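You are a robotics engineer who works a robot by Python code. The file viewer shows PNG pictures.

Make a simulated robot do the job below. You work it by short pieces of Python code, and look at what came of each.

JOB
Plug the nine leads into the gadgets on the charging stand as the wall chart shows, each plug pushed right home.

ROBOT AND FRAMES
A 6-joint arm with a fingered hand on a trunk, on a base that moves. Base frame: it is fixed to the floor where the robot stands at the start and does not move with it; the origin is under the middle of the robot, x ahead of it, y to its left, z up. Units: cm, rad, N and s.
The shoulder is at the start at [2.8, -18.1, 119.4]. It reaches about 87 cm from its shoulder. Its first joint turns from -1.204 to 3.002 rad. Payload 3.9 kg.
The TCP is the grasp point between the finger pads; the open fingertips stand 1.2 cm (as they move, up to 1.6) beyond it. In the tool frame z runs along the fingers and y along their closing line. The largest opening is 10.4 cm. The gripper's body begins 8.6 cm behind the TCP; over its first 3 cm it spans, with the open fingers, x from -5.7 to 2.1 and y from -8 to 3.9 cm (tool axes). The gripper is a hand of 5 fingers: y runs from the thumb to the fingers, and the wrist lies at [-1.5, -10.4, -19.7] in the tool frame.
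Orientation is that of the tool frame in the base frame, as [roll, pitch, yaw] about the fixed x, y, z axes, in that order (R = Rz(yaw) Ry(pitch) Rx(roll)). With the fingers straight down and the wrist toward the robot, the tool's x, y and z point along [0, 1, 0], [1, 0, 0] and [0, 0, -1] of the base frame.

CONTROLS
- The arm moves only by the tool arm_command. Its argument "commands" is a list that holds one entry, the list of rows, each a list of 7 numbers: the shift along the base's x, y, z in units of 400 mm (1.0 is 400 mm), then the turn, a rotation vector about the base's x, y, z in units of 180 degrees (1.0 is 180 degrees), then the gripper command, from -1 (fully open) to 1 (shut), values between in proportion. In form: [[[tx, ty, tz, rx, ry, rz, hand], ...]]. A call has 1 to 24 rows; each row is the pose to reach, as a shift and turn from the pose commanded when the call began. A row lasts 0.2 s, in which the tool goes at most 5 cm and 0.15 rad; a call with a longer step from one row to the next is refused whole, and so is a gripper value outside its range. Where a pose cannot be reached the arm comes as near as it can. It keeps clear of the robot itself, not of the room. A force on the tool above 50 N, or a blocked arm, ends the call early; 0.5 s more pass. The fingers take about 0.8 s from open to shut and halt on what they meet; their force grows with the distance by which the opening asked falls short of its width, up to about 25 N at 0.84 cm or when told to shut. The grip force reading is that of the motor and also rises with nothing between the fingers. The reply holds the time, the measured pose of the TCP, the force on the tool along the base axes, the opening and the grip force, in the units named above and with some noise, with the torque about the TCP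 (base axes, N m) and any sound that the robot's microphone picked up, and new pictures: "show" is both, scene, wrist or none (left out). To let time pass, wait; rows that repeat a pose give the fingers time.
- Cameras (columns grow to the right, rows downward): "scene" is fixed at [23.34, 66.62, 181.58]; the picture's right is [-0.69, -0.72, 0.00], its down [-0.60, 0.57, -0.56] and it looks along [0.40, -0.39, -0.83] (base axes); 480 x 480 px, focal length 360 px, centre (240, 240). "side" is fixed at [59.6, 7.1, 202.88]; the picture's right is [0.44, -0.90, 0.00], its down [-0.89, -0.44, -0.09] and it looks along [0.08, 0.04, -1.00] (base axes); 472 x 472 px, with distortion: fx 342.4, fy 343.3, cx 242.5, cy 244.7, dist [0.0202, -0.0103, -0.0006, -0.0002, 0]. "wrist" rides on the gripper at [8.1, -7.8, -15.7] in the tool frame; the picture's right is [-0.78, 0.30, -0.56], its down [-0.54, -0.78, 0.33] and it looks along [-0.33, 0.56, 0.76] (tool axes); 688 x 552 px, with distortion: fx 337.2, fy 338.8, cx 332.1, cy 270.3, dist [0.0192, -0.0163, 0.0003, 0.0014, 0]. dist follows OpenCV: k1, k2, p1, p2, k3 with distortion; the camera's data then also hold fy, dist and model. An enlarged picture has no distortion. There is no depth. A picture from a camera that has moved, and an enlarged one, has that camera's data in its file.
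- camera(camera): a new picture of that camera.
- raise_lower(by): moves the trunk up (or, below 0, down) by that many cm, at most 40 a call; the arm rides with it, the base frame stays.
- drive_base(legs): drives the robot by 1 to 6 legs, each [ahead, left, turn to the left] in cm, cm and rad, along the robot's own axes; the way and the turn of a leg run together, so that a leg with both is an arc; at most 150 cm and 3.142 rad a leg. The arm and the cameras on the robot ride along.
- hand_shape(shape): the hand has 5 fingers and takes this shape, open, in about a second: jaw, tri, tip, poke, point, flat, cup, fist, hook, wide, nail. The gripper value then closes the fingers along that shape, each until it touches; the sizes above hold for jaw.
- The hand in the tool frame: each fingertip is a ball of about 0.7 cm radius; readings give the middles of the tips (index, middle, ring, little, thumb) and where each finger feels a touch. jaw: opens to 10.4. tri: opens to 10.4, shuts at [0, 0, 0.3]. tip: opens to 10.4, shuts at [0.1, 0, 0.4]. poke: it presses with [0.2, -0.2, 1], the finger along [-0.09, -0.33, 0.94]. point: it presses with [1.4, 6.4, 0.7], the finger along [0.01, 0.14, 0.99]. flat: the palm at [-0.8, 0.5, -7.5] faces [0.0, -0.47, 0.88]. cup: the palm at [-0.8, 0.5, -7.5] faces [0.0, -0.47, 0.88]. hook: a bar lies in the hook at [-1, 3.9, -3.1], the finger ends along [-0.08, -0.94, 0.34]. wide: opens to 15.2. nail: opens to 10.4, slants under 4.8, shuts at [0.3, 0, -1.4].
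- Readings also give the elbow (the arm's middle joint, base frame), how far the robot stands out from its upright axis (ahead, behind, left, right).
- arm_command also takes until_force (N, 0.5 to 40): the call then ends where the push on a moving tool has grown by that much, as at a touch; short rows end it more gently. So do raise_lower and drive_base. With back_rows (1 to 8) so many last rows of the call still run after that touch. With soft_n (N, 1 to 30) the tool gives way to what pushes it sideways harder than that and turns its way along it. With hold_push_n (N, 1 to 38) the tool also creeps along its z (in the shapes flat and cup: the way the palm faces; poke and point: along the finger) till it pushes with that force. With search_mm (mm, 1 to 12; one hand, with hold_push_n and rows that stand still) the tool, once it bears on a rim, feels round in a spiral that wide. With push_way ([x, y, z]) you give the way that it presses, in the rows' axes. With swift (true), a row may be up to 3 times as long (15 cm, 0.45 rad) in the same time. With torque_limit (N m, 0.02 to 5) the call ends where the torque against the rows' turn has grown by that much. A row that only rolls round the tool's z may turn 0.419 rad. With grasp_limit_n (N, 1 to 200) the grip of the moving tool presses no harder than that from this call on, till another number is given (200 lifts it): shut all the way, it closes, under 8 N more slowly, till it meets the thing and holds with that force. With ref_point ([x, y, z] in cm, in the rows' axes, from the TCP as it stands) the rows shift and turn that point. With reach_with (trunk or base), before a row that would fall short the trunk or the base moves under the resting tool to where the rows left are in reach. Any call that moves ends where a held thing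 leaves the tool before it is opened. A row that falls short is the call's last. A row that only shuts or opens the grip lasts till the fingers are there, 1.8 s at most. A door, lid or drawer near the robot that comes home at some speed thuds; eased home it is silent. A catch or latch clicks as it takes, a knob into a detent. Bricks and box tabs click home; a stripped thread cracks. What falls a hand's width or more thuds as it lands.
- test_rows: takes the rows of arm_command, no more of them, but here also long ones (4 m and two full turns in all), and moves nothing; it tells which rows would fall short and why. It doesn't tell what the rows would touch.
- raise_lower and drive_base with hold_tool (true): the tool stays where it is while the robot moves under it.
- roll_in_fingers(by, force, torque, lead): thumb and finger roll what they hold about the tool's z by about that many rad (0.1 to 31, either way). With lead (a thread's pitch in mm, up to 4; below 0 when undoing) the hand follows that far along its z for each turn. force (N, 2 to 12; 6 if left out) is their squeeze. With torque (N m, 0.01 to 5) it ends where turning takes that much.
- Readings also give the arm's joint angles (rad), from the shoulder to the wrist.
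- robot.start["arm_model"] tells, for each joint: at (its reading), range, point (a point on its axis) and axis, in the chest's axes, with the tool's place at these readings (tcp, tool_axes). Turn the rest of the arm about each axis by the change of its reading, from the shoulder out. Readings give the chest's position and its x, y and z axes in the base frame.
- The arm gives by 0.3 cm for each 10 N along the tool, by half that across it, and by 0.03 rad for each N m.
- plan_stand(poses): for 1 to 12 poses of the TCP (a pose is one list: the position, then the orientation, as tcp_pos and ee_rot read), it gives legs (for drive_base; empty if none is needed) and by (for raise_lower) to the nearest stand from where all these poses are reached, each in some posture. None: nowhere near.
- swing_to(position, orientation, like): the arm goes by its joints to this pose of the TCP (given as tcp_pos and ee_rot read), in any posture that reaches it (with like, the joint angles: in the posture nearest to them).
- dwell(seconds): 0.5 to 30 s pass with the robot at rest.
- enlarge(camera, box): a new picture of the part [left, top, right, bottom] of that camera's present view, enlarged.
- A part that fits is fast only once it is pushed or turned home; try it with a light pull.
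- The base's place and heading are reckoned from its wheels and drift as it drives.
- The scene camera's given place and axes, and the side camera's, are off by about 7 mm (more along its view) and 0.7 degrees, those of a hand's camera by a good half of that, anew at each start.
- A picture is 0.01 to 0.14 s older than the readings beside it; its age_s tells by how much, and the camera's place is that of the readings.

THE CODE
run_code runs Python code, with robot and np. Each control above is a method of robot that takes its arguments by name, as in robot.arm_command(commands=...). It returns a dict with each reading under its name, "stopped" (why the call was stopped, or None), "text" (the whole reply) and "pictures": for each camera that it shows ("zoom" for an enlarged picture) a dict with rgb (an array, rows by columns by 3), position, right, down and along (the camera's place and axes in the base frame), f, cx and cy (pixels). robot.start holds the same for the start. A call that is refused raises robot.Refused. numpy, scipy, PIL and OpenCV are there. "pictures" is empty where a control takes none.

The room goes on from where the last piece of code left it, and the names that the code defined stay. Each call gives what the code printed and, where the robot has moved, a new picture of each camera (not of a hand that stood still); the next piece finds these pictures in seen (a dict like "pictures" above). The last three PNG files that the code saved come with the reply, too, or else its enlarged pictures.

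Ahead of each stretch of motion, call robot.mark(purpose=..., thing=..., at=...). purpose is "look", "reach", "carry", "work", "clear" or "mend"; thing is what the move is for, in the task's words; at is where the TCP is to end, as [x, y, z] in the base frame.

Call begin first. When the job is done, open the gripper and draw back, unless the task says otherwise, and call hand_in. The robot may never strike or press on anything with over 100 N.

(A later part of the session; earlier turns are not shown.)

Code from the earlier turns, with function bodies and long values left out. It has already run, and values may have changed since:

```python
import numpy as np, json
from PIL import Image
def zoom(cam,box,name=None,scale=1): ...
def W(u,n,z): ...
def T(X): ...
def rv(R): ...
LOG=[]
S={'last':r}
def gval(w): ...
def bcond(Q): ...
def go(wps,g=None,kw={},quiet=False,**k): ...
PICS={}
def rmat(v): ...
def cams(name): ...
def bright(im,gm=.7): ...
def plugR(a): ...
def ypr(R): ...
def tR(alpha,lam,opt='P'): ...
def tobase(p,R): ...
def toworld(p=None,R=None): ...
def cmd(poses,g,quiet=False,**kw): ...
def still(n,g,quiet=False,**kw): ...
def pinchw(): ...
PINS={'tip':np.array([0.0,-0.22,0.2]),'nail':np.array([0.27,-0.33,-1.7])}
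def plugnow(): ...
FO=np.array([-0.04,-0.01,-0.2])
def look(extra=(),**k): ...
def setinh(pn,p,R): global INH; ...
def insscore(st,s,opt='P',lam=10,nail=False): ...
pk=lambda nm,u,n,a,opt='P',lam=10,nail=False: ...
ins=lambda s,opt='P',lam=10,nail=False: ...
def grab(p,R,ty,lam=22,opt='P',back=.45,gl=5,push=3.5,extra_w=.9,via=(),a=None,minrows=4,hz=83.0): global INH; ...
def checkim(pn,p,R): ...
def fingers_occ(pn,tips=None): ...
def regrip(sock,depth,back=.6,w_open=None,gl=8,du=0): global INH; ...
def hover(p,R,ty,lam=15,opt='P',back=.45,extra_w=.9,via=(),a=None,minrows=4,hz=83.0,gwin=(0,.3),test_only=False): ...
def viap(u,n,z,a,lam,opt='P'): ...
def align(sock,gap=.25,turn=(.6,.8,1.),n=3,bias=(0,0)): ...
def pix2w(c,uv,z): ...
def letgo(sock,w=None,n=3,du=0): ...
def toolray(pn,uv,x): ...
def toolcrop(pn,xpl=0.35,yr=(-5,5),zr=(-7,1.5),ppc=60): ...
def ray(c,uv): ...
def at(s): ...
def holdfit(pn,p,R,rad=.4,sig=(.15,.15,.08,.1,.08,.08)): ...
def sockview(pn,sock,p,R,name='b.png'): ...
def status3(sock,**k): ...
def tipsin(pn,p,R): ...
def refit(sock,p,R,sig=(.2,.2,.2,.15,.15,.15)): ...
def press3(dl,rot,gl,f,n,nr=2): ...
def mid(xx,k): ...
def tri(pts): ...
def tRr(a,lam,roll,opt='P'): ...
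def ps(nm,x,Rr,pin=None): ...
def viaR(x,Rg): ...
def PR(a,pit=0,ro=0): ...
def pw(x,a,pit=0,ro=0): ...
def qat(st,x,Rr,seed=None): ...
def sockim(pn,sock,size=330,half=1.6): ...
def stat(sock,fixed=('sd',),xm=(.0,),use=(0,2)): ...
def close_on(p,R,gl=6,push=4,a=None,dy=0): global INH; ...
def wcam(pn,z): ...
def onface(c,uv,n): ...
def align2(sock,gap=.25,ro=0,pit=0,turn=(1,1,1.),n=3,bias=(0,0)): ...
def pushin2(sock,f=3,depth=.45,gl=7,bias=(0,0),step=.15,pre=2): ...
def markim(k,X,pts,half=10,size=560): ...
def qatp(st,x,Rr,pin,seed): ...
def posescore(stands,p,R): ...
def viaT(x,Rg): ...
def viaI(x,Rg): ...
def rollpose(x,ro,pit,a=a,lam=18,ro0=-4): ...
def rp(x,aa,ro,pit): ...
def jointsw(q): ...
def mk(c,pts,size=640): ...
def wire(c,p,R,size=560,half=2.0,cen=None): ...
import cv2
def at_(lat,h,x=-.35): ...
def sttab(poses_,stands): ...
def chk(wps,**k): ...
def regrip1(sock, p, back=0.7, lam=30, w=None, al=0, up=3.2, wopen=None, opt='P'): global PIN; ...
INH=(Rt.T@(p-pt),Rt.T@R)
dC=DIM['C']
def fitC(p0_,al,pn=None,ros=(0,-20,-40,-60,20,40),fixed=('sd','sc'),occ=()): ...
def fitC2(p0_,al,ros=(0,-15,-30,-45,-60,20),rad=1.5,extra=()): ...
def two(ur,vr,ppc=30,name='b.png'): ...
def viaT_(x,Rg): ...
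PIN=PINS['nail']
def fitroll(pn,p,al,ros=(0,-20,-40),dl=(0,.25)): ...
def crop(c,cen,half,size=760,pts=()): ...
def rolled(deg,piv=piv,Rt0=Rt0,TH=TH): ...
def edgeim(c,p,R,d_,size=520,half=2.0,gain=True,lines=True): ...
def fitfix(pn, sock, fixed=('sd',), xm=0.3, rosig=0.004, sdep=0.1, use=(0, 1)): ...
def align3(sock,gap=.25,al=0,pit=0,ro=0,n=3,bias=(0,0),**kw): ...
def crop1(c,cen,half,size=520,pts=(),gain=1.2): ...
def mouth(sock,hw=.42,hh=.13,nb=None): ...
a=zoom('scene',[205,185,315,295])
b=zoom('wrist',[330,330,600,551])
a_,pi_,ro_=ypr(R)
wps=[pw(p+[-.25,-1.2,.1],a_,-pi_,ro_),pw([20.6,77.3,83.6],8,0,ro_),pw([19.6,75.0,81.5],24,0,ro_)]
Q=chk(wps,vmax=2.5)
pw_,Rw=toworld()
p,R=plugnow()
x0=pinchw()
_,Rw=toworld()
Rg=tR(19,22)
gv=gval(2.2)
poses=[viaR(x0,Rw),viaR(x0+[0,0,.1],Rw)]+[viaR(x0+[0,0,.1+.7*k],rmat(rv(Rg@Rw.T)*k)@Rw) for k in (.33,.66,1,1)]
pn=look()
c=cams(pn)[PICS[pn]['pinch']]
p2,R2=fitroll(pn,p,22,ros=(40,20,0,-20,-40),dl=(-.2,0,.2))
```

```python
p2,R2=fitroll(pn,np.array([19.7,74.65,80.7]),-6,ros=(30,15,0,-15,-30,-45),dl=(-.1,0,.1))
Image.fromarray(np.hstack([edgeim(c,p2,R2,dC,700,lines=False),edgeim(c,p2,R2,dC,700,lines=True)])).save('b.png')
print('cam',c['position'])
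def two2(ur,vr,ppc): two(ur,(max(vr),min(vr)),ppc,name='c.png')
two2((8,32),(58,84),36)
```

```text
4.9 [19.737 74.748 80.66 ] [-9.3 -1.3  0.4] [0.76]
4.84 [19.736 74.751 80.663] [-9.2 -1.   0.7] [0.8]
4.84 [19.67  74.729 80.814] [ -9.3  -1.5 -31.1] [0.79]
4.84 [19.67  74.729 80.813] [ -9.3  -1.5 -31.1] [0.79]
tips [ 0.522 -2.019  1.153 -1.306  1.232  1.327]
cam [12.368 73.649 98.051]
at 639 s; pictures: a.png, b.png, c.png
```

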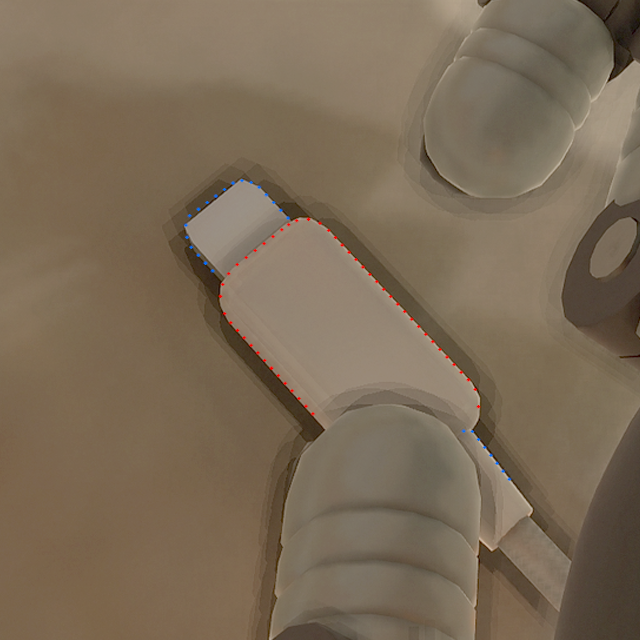

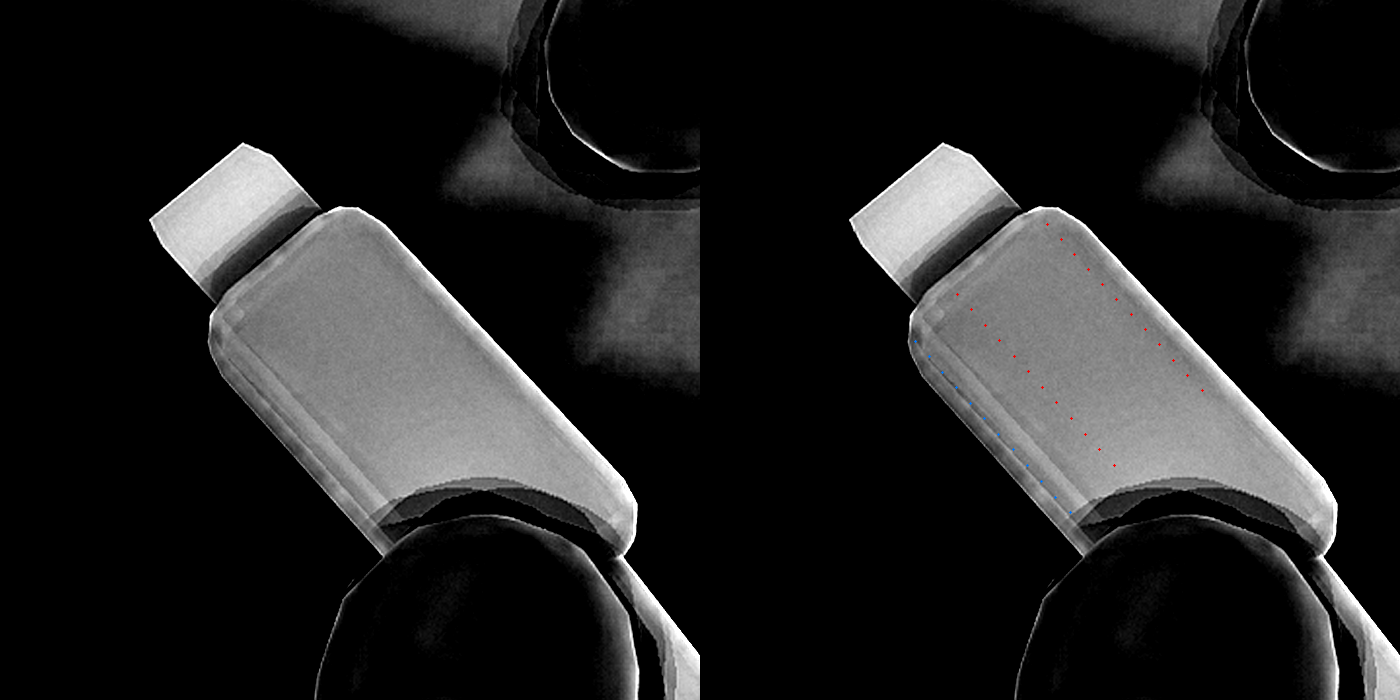

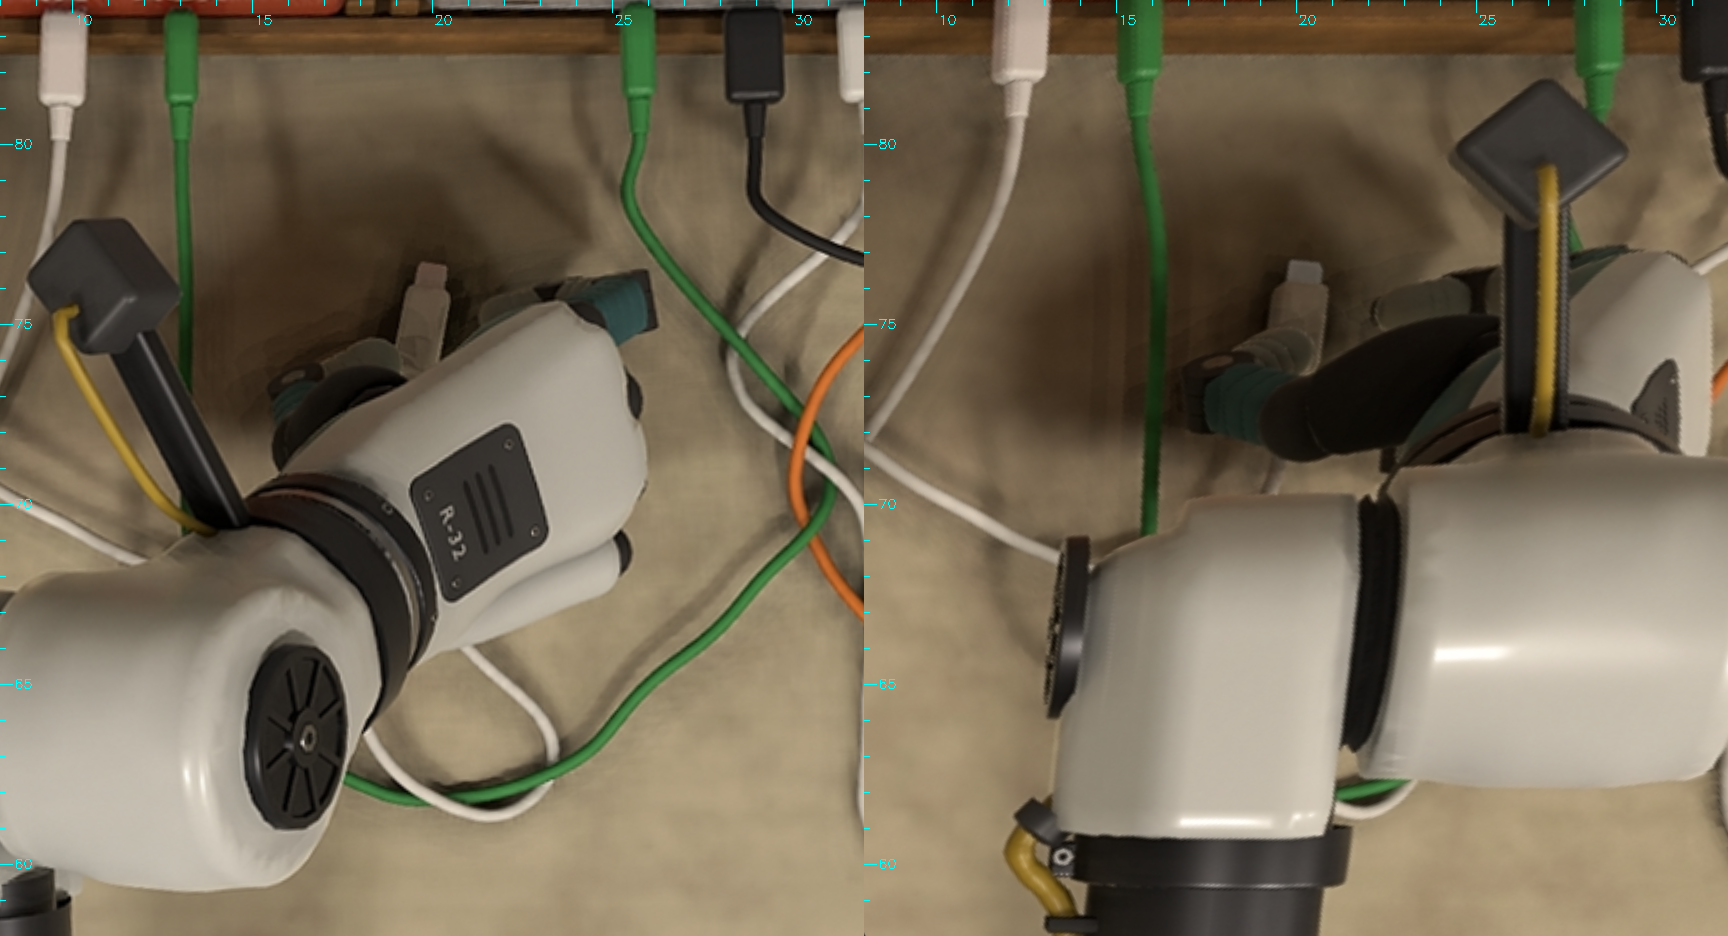

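```python
print(S['last']['fingertips'],PIN,FO,PINS)
print([ (l['gripper_width'],l['fingertips'][0],l['fingertips'][4]) for l in LOG[-40:] if l.get('shape')=='nail' and l['gripper_width']>1.5][-8:])
pP=np.array([19.70,74.74,80.76]); aP=-9.3
Rg=tRr(aP,20,-19); x=pP-plugR(aP)[:,0]*.85+plugR(aP)[:,1]*.12
tp=np.array(S['last']['fingertips'])[[0,4]]+FO
print('tips rel pinch',(tp-PIN)@Rg.T)
wps=[viaR([x[0],x[1],82.7],Rg)]
Q=chk(wps+[viaR([x[0],x[1],81.3],Rg)])
```

```text
[[0.2, 1.85, -1.24], [-0.99, -0.37, -4.82], [-2.55, -0.7, -5.5], [-3.55, -0.81, -6.19], [0.21, -1.88, -1.41]] [ 0.38 -0.15 -1.68] [-0.04 -0.01 -0.2 ] {'tip': array([ 0.  , -0.08,  0.17]), 'nail': array([ 0.38, -0.15, -1.68]), 'poke': array([ 0.4 , -0.95, -0.21])}
[(9.14, [0.04, 5.5, 0.27], [-0.07, -5.71, 0.2]), (1.53, [0.33, 1.39, -1.39], [0.24, -1.62, -1.52]), (1.54, [0.3, 1.51, -1.46], [0.24, -1.62, -1.52]), (1.75, [0.33, 1.57, -1.45], [0.23, -1.59, -1.58]), (2.34, [0.2, 1.85, -1.24], [0.21, -1.88, -1.41])]
tips rel pinch [[ 1.933 -0.443  0.363]
 [-1.607  0.088 -0.697]]
rows 6 err 0.0001 margin 0.57 min|j6| 1.24 maxstep 0.19 end [ 0.472  0.382  1.264 -0.644 -1.409  1.752]
cond [-0.33 -0.35 -0.37 -0.39 -0.39 -0.39 -0.38] q2min 0.38 body 0.57
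every row is in reach
fingertips at the last pose, as now bent (base frame): [[75.9, 6.9, 81.6], [73.1, 9.5, 83.6], [71.3, 9.4, 83.6], [70.0, 9.3, 83.9], [75.1, 10.4, 80.5]]
at 639 s; pictures: scene, wrist, side
```

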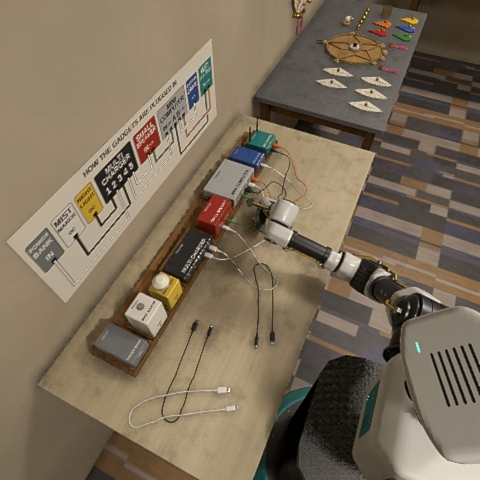

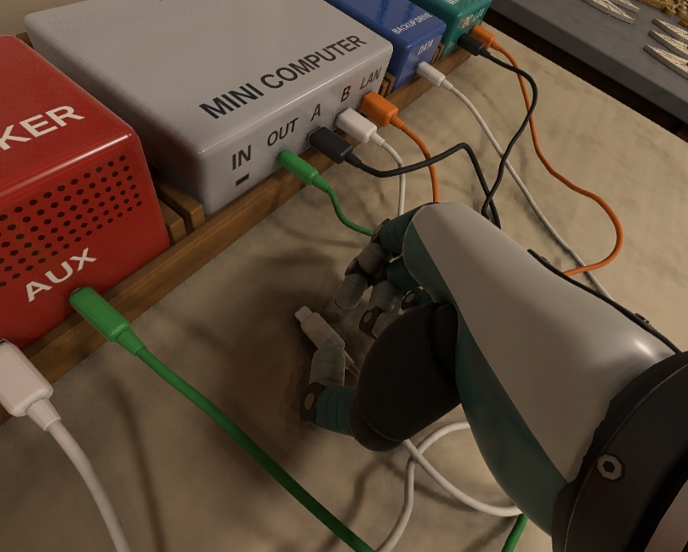

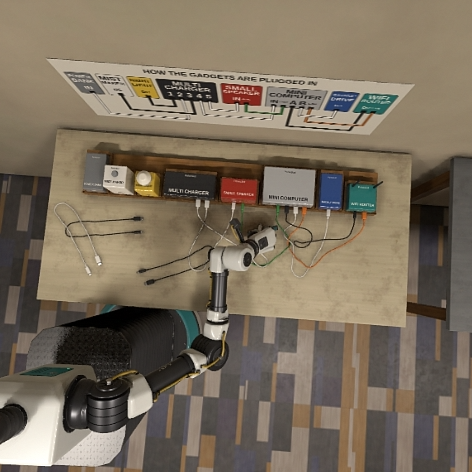

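```python
robot.mark(purpose='reach',thing='white lead, small plug',at=list(W(x[0],x[1],80.5)))
r=go([viaR([x[0]-.05,x[1]+.05,82.45],Rg)],gval(2.1),minrows=4)
pn=look(); c=cams(pn)[PICS[pn]['pinch']]
p2,R2=fitroll(pn,pP,aP,ros=(0,-15,-30,-45),dl=(-.1,.1))
Image.fromarray(np.hstack([edgeim(c,p2,R2,dC,700,lines=False),edgeim(c,p2,R2,dC,700,lines=True)])).save('b.png'); print('cam',c['position'])
```

```text
t 640.8 tcp [19.921 73.852 81.08 ] F [-0.766  0.514  0.1  ] w 2.25 gf 0.1 q [ 0.482  0.382  1.299 -0.648 -1.44   1.726] stop None
    ["joints allow a turn about the tool's z of: [1.571, -4.363]"]
w212 n 15 jit [-0.019  0.006  0.07  -0.    -0.    -0.001] tool [20.203 74.134 80.961]
3.31 [19.73  74.647 80.749] [ -7.8  -2.1 -15.1] [0.97]
3.31 [19.732 74.646 80.747] [ -7.9  -2.2 -15.1] [0.97]
3.2 [19.673 74.656 80.818] [ -7.4  -1.8 -30.3] [0.94]
3.19 [19.677 74.656 80.814] [ -7.4  -1.8 -30.3] [0.91]
tips [-0.892 -1.847  2.234 -0.803  1.801  1.191]
cam [ 7.832 78.263 95.074]
at 641 s; pictures: scene, wrist, side, a.png, b.png
```

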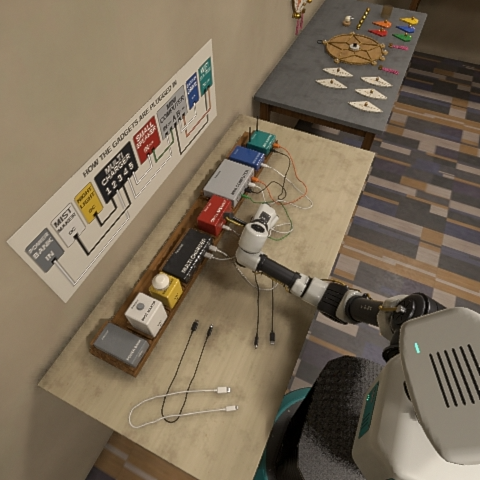

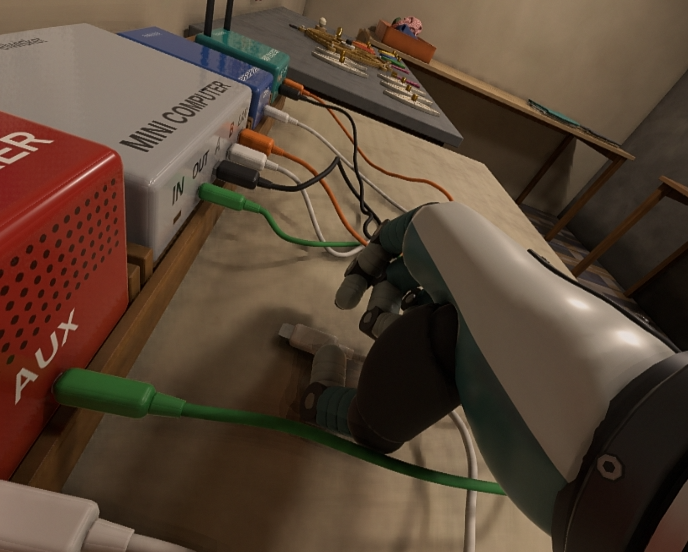

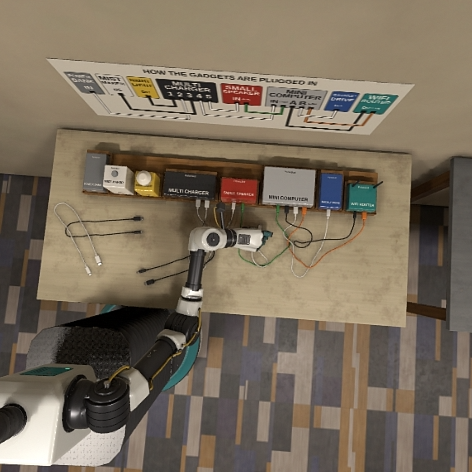

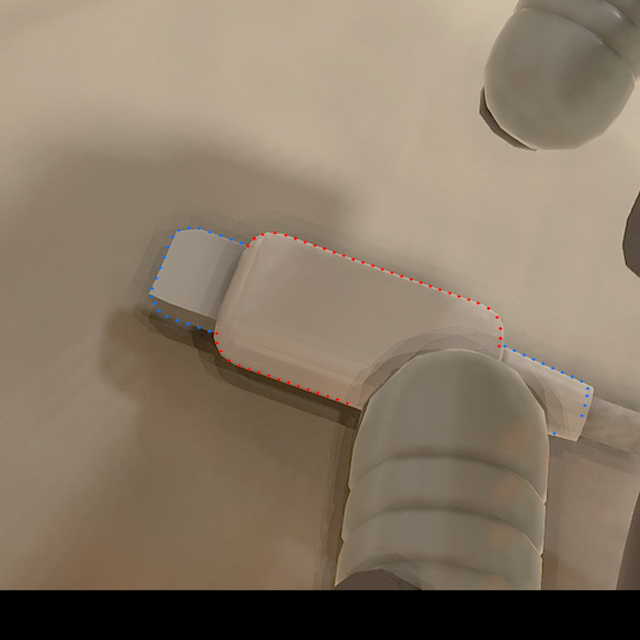

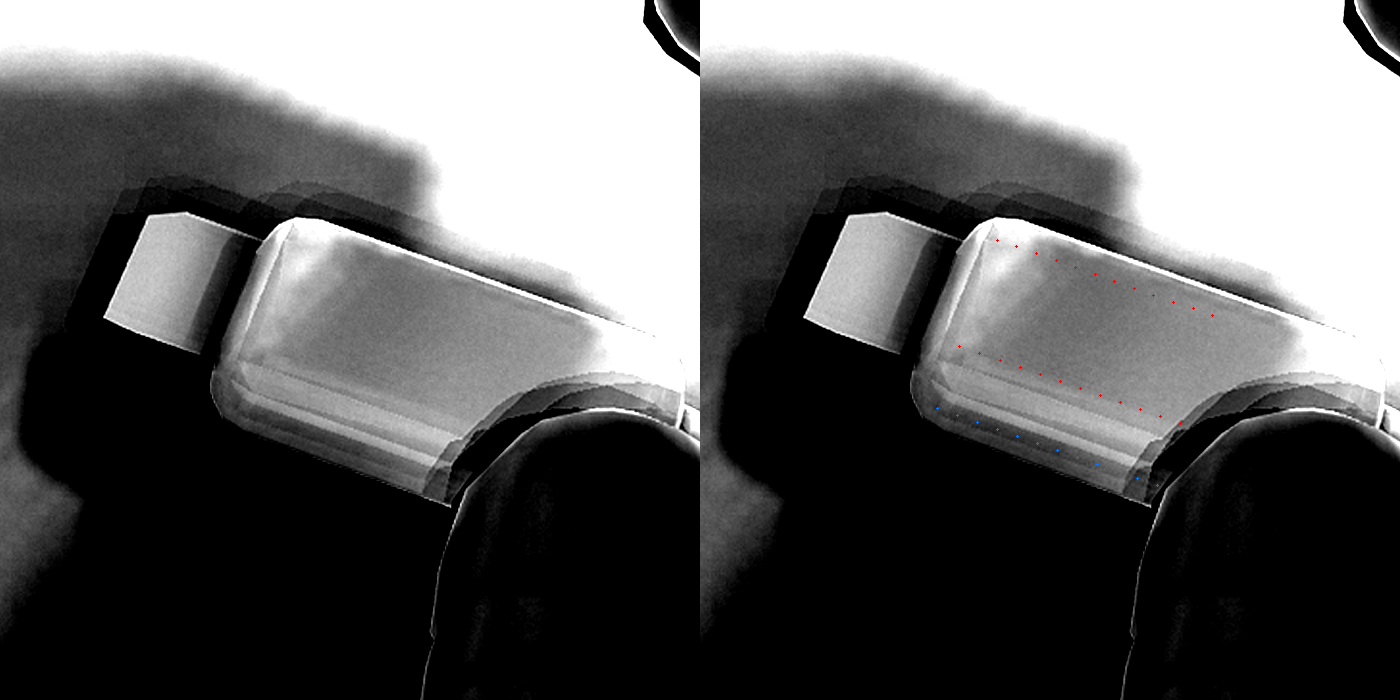

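```python
pw_,Rw=toworld(); bk=-plugR(-8)[:,0]*.12
poses=[tobase(pw_+bk*min(1,i/2)+[0,0,-z_],Rw) for i,z_ in enumerate([.3,.6,.75,.9,1.05,1.2,1.35,1.5],1)]
r=cmd(poses,S['g'],until_force=2.5); print(pinchw(),r['fingertips'])
go_=S['g']; r=still(4,[go_,1.0,1.0,1.0],grasp_limit_n=4,hold_push_n=3,push_way=[0,0,-1]); print(pinchw(),r['fingertips'])
pn=look(); c=cams(pn)[PICS[pn]['pinch']]
p2,R2=fitroll(pn,p2,-8,ros=(0,-15,-30),dl=(-.1,.1))
Image.fromarray(np.hstack([edgeim(c,p2,R2,dC,700,lines=False),edgeim(c,p2,R2,dC,700,lines=True)])).save('b.png'); print('cam',c['position'])
```

```text
t 642.3 tcp [19.853 73.621 80.51 ] F [-1.009  0.716  1.9  ] w 2.19 gf 0.1 q [ 0.475  0.382  1.295 -0.644 -1.433  1.735] stop stopped in row 5: the force on the tool changed by as much as was asked; the commanded pose now lies on the row's line, as far along as the tool got
    ['touch: [-, -, -, -, [-0.27, -4.4, -1.19]]', "joints allow a turn about the tool's z of: [1.571, -4.363]", "stopped in row 5: the force on the tool changed by as much as was asked; the commanded pose now lies on the row's line, as far along as the tool got"]
[19.412 73.806 81.959] [[0.16, 1.92, -1.33], [-0.99, -0.37, -4.82], [-2.55, -0.7, -5.5], [-3.55, -0.81, -6.19], [0.29, -1.81, -1.46]]
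t 644.8 tcp [19.842 73.539 80.13 ] F [ 0.057 -0.13   2.6  ] w 0.01 gf 3.5 q [ 0.471  0.379  1.283 -0.653 -1.422  1.745] stop None
    ['mean force: [0.11, 0.18, 1.24]', "joints allow a turn about the tool's z of: [1.571, -4.363]"]
[19.395 73.721 81.576] [[0.41, 0.31, -1.4], [-0.97, -0.24, -5.42], [-2.5, -0.58, -6.09], [-3.62, -0.78, -6.69], [0.23, -0.83, -1.57]]
w213 n 13 jit [-0.046  0.113  0.119 -0.     0.    -0.   ] tool [20.227 73.98  80.077]
3.38 [20.404 74.527 80.667] [-8.2  0.3 -0.6] [0.95]
2.66 [20.293 74.539 80.814] [ -9.    0.5 -30.6] [0.57]
2.61 [20.37  74.528 80.738] [ -9.1  -0.1 -14.2] [0.55]
1.84 [19.367 74.869 80.8  ] [ -9.7   0.9 -30.1] [0.38]
tips [-0.766  0.351  1.048 -0.97   1.464  0.767]
cam [ 7.845 78.065 94.193]
at 645 s; pictures: scene, wrist, side, a.png, b.png
```

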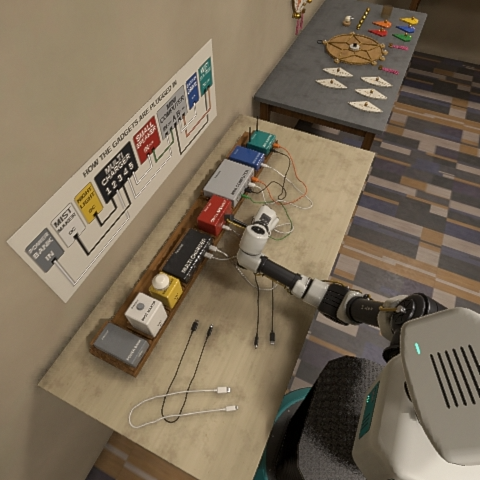

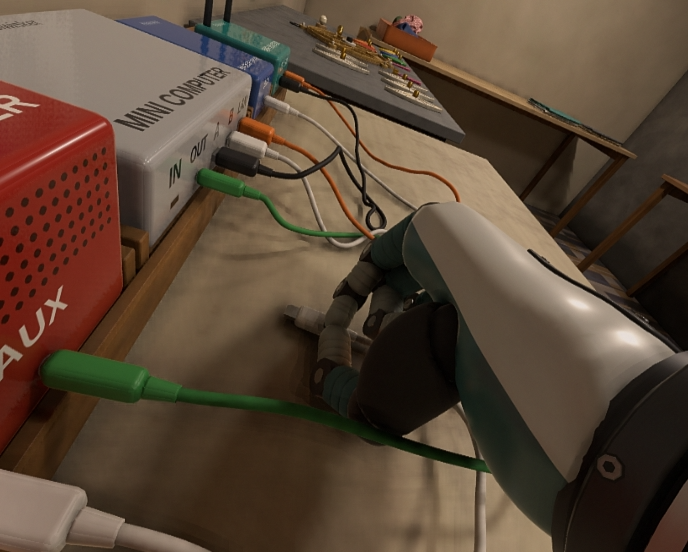

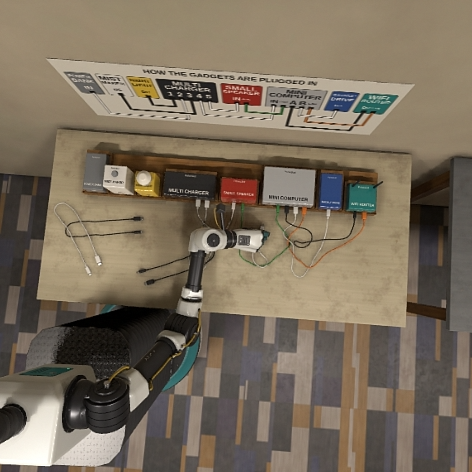

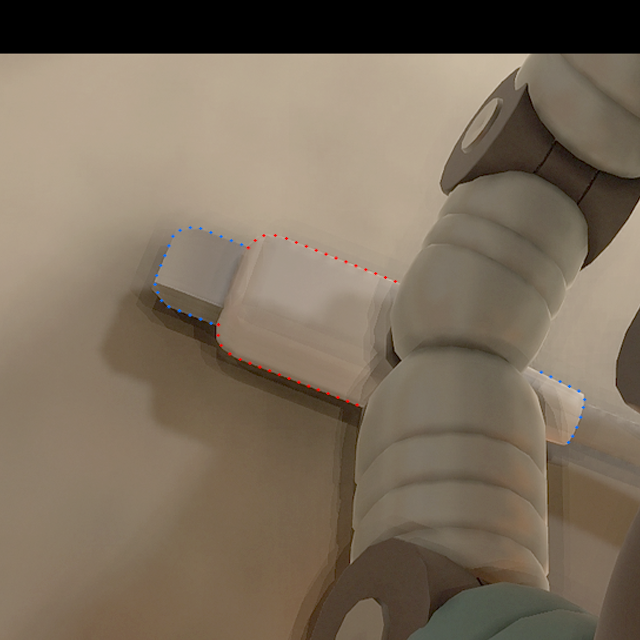

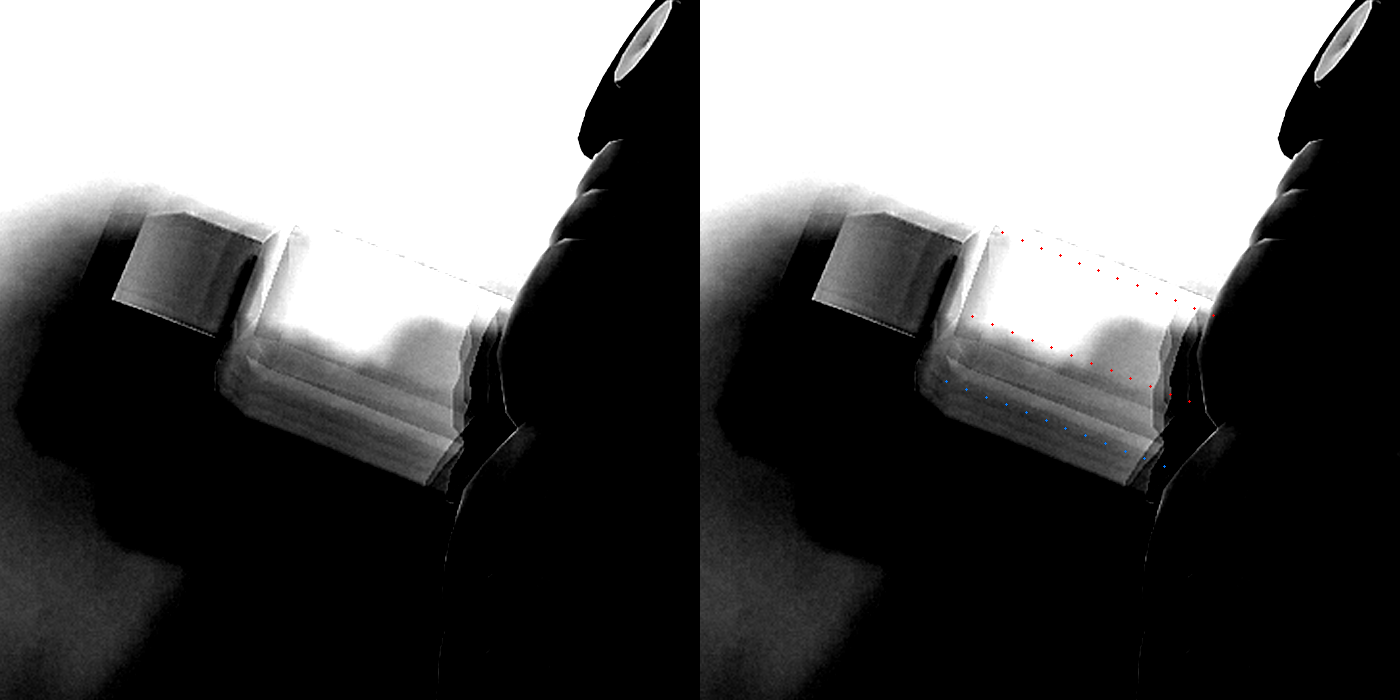

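```python
last=None
for l in LOG:
    if l.get('shape')=='nail' and l.get('finger_force',0)>4.5 and l['gripper_width']>.5:
        if last is None or l['clock']-last>12:
            f=np.array(l['fingertips']); print(l['clock'],T(l['tcp_pos']),l['gripper_width'],l['finger_force'],f[0],f[4],'D %.2f'%(f[0,1]-f[4,1]))
        last=l['clock']
```

```text
26.6 [39.326 72.191 79.18 ] 0.86 5.2 [ 0.42  0.99 -1.36] [ 0.35 -1.33 -1.55] D 2.32
126.3 [28.776 72.005 79.29 ] 0.55 4.9 [ 0.46  0.81 -1.39] [ 0.37 -1.18 -1.62] D 1.99
339.7 [ 5.148 77.505 79.84 ] 0.85 6.0 [ 0.37  1.03 -1.4 ] [ 0.22 -1.22 -1.63] D 2.25
369.5 [-3.383 71.71  79.53 ] 1.14 5.7 [ 0.39  1.22 -1.44] [ 0.28 -1.51 -1.48] D 2.73
509.7 [13.478 63.507 79.43 ] 1.15 7.3 [ 0.32  1.23 -1.32] [ 0.29 -1.48 -1.47] D 2.71
606.8 [10.581 52.153 79.33 ] 1.02 6.6 [ 0.44  1.16 -1.42] [ 0.31 -1.21 -1.63] D 2.37
at 645 s; pictures: none, as the robot has not moved
```

```python
pP=p2.copy(); aP=-8.2; x0=pinchw(); _,Rw=toworld(); Rg=tRr(aP,20,-2); x=pP-plugR(aP)[:,0]*.72+plugR(aP)[:,1]*.12
gv=gval(.85); xe=np.array([x[0],x[1],82.3]); x1=x0+[0,0,.6]
robot.mark(purpose='mend',thing='white lead, small plug',at=list(W(x[0],x[1],79.6)))
poses=[viaR(x1,Rw)]+[viaR(x1+(xe-x1)*k,rmat(rv(Rg@Rw.T)*k)@Rw) for k in (.25,.5,.75,1,1)]
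r=cmd(poses,[1.0]+[gv]*5); print(r['fingertips'])
pn=look(); c=cams(pn)[PICS[pn]['pinch']]
p2,R2=fitroll(pn,pP,-8,ros=(0,-15,-30),dl=(0,.3,.6))
Image.fromarray(np.hstack([edgeim(c,p2,R2,dC,700,lines=False),edgeim(c,p2,R2,dC,700,lines=True)])).save('b.png'); print('cam',c['position'])
```

```text
t 646.3 tcp [20.082 73.575 80.53 ] F [-1.061  0.307  0.   ] w 0.9 gf 0.0 q [ 0.483  0.504  1.393 -0.234 -1.527  1.698] stop None
    ["joints allow a turn about the tool's z of: [1.396, -3.316]"]
[[0.32, 1.21, -1.37], [-0.89, -0.45, -4.65], [-2.47, -0.72, -5.57], [-3.66, -0.83, -6.24], [0.23, -1.2, -1.5]]
w214 n 10 jit [-0.177 -0.021  0.074 -0.     0.    -0.   ] tool [20.401 74.004 80.399]
3.75 [20.531 74.384 80.748] [ -9.8  -0.1 -15.5] [0.9]
3.74 [20.534 74.383 80.744] [ -9.7   0.  -15.4] [0.89]
3.66 [20.499 74.397 80.82 ] [ -9.2   1.  -32. ] [0.86]
3.64 [20.502 74.401 80.816] [ -9.1   1.  -31.8] [0.86]
tips [-0.638 -1.083  1.267 -0.826  1.325  1.268]
cam [12.584 77.288 97.643]
at 646 s; pictures: scene, wrist, side, a.png, b.png
```

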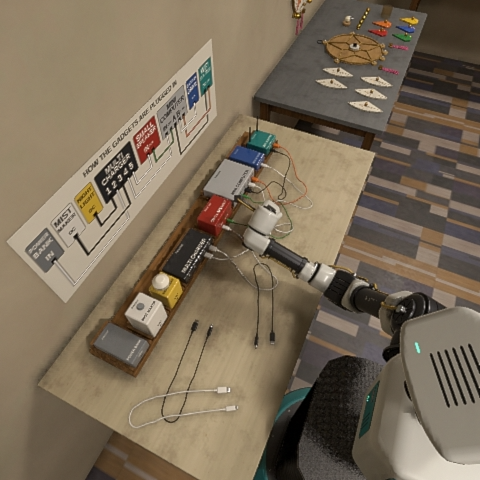

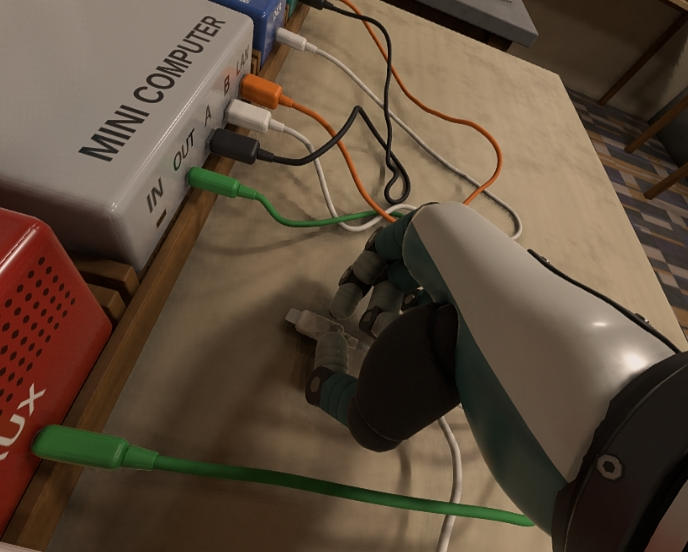

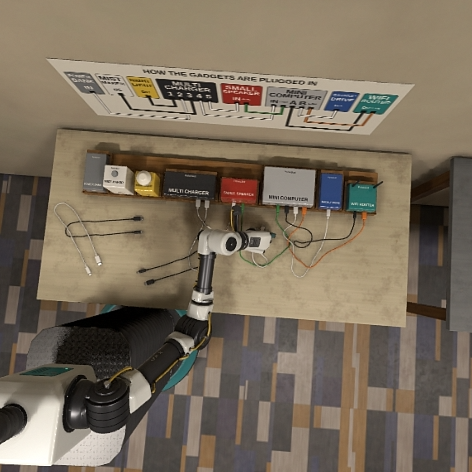

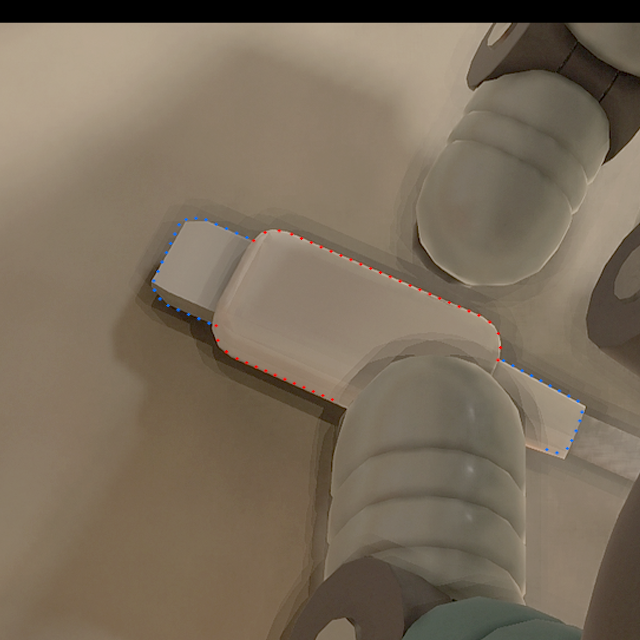

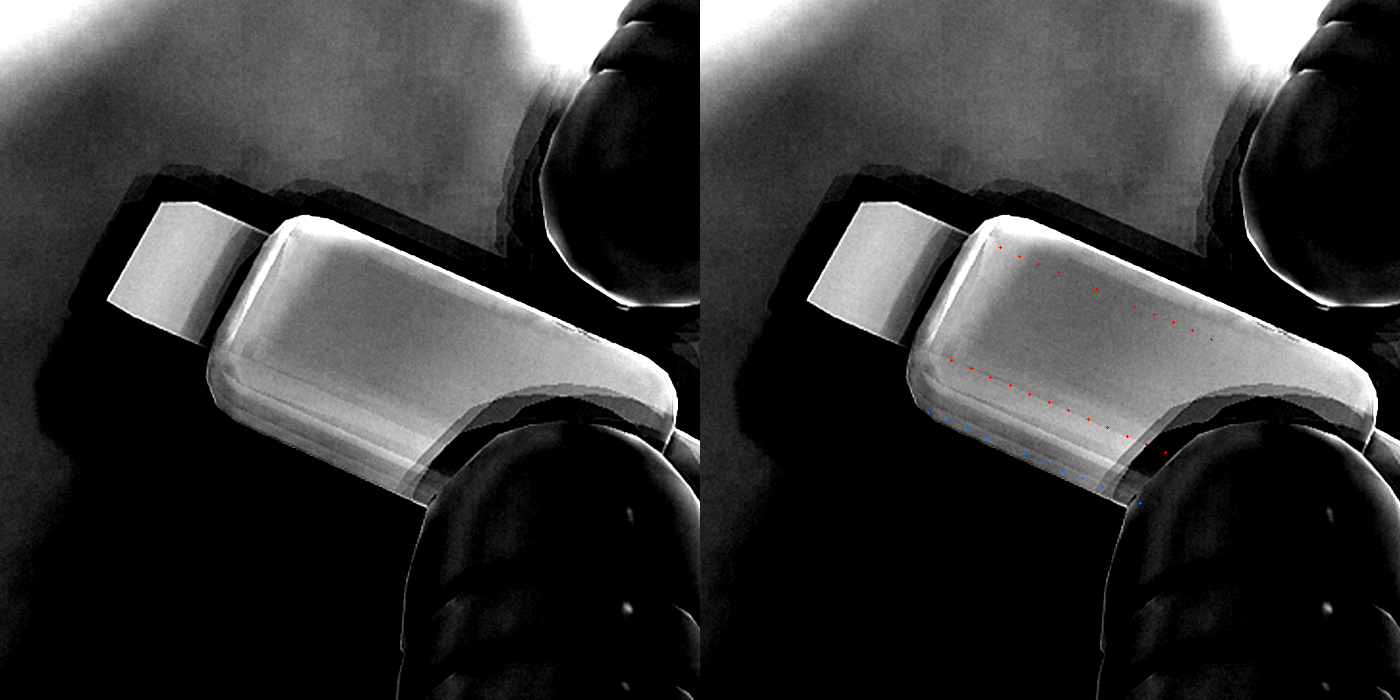

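```python
robot.mark(purpose='reach',thing='white lead, small plug',at=list(W(20.3,73.4,79.4)))
pw_,Rw=toworld(); Rp=plugR(-9.5); bk=-Rp[:,0]*.17+Rp[:,1]*.10
poses=[tobase(pw_+bk*min(1,i/2)+[0,0,-z_],Rw) for i,z_ in enumerate([.15,.3,.45,.6,.75,.9,1.05,1.2,1.35,1.5],1)]
r=cmd(poses,S['g'],until_force=4); print(pinchw(),r['fingertips'])
pn=look(); c=cams(pn)[PICS[pn]['pinch']]
p2,R2=fitroll(pn,p2,-9,ros=(0,-15,-30),dl=(0,.2))
Image.fromarray(np.hstack([edgeim(c,p2,R2,dC,700,lines=False),edgeim(c,p2,R2,dC,700,lines=True)])).save('b.png'); print('cam',c['position'])
```

```text
t 648.9 tcp [19.949 73.401 79.42 ] F [-0.293  1.725  2.1  ] w 0.99 gf 0.1 q [ 0.471  0.497  1.381 -0.241 -1.504  1.71 ] stop stopped in row 10: the force on the tool changed by as much as was asked; the commanded pose now lies on the row's line, as far along as the tool got
    ['touch: [[0.41, 0.61, -1.3], -, -, -, [0.15, -0.9, -1.12]]', "joints allow a turn about the tool's z of: [1.396, -3.142]", "stopped in row 10: the force on the tool changed by as much as was asked; the commanded pose now lies on the row's line, as far along as the tool got"]
[20.024 73.653 80.991] [[0.32, 1.21, -1.37], [-0.9, -0.26, -4.64], [-2.42, -0.69, -5.5], [-3.66, -0.83, -6.24], [0.32, -1.21, -1.48]]
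w215 n 9 jit [-0.041  0.011 -0.007 -0.     0.001 -0.001] tool [20.274 73.854 79.404]
4.58 [20.376 74.395 80.648] [-15.2  -0.5  -0.2] [0.97]
4.57 [20.377 74.395 80.647] [-15.1  -0.3  -0.2] [0.96]
4.36 [20.335 74.405 80.726] [-15.5  -1.  -15.6] [0.92]
4.35 [20.334 74.405 80.726] [-15.4  -0.7 -15.5] [0.9]
tips [-0.682 -1.206  0.373 -1.007  1.195  0.383]
cam [12.441 77.13  96.643]
at 649 s; pictures: scene, wrist, side, a.png, b.png
```

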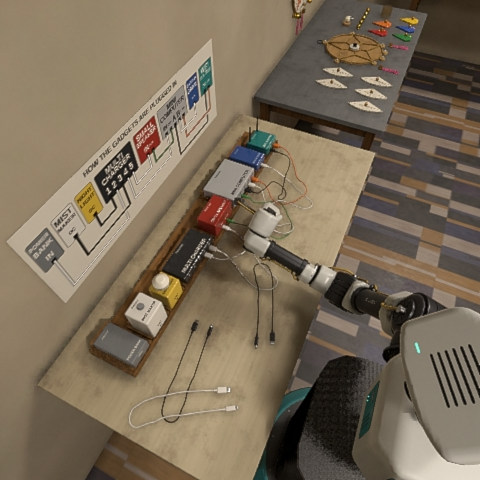

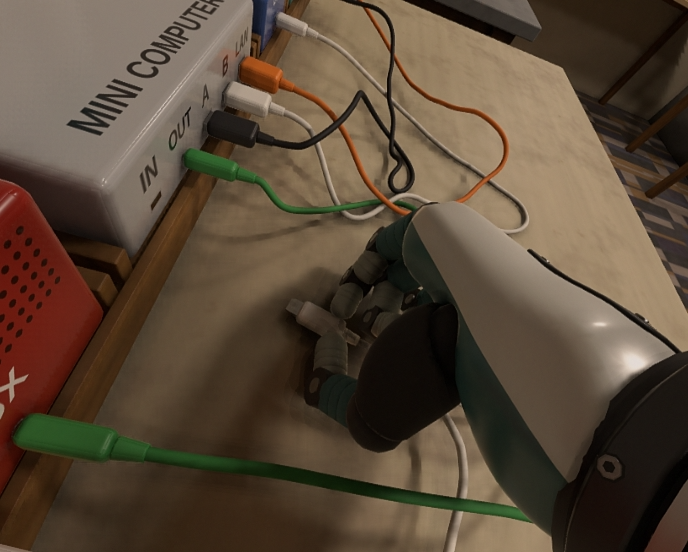

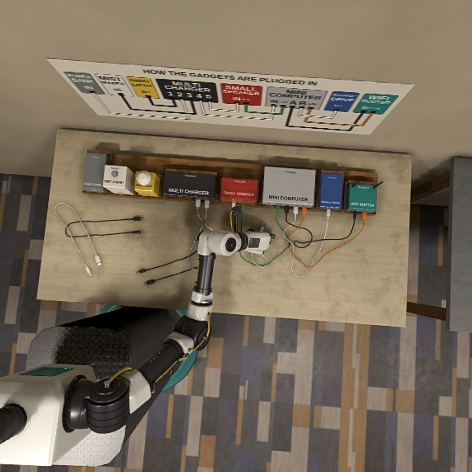

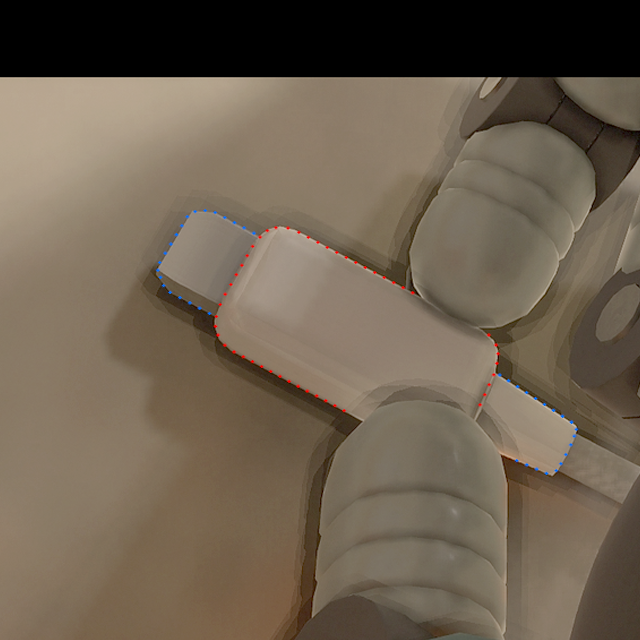

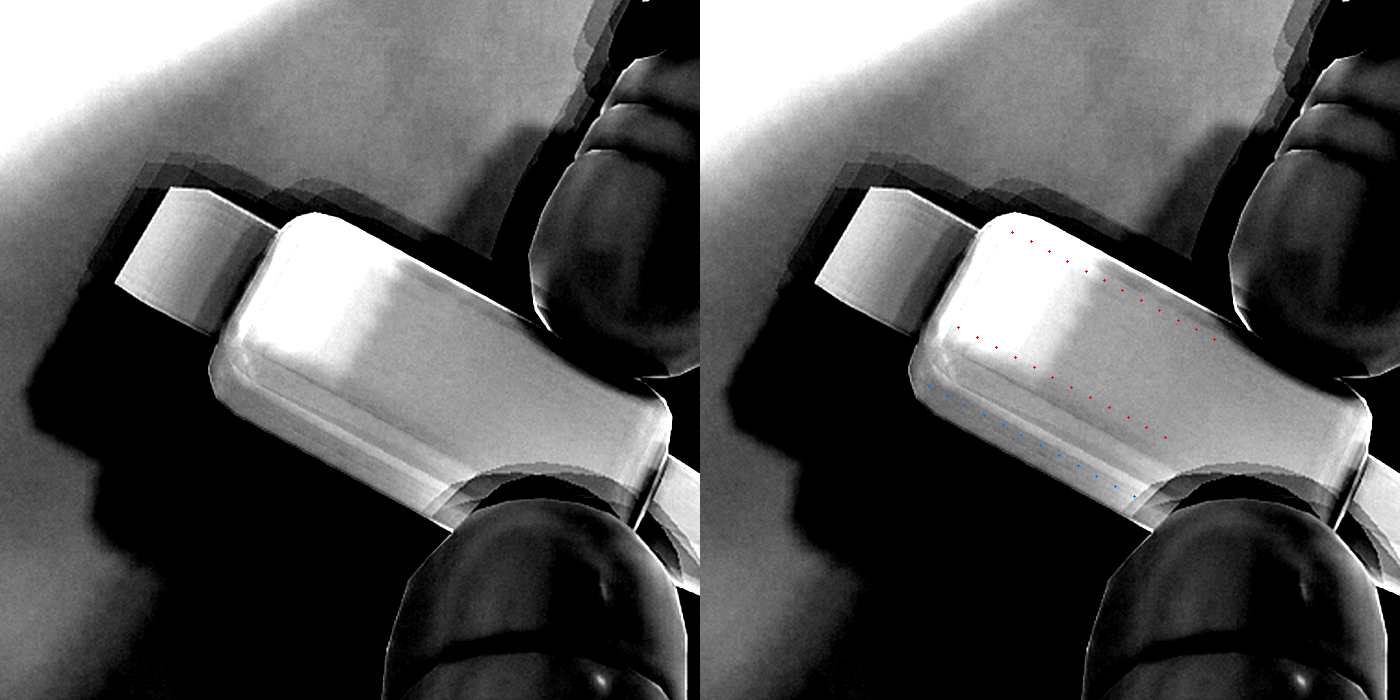

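```python
go_=S['g']; r=still(4,[go_,1.0,1.0,1.0],grasp_limit_n=6.5,hold_push_n=4,push_way=[0,0,-1]); print(r['fingertips'])
pn=look(); c=cams(pn)[PICS[pn]['pinch']]
p2,R2=fitroll(pn,p2,-12,ros=(0,-15),dl=(0,.2)); S['ty']='C'; setinh(pn,p2,R2); print(INH[0])
Image.fromarray(np.hstack([edgeim(c,p2,R2,dC,700,lines=False),edgeim(c,p2,R2,dC,700,lines=True)])).save('b.png')
```

```text
t 650.9 tcp [20.088 73.454 79.34 ] F [-0.854  0.011  4.9  ] w 0.92 gf 6.6 q [ 0.471  0.496  1.375 -0.243 -1.499  1.712] stop None
    ['mean force: [0.19, 0.53, 3.4]', 'touch: [[0.41, 0.61, -1.2], -, -, -, [-0.07, -0.91, -1.07]]', "joints allow a turn about the tool's z of: [1.396, -3.142]"]
[[0.4, 1.1, -1.44], [-0.9, -0.2, -5.79], [-2.49, -0.69, -6.44], [-3.73, -0.6, -7.09], [0.31, -1.19, -1.57]]
w216 n 9 jit [-0.132 -0.034 -0.044 -0.     0.001 -0.001] tool [20.283 73.852 79.345]
4.6 [20.358 74.415 80.655] [-13.5  -1.3  -0.5] [0.98]
4.59 [20.36  74.414 80.652] [-13.4  -1.1  -0.4] [0.98]
4.4 [20.317 74.425 80.731] [-13.5  -1.2 -15.4] [0.92]
4.39 [20.32  74.424 80.727] [-13.7  -1.9 -15.5] [0.96]
tips [-0.692 -1.099  0.396 -1.025  1.172  0.399]
[ 0.979  0.043 -1.038]
at 651 s; pictures: scene, wrist, side, a.png, b.png
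```

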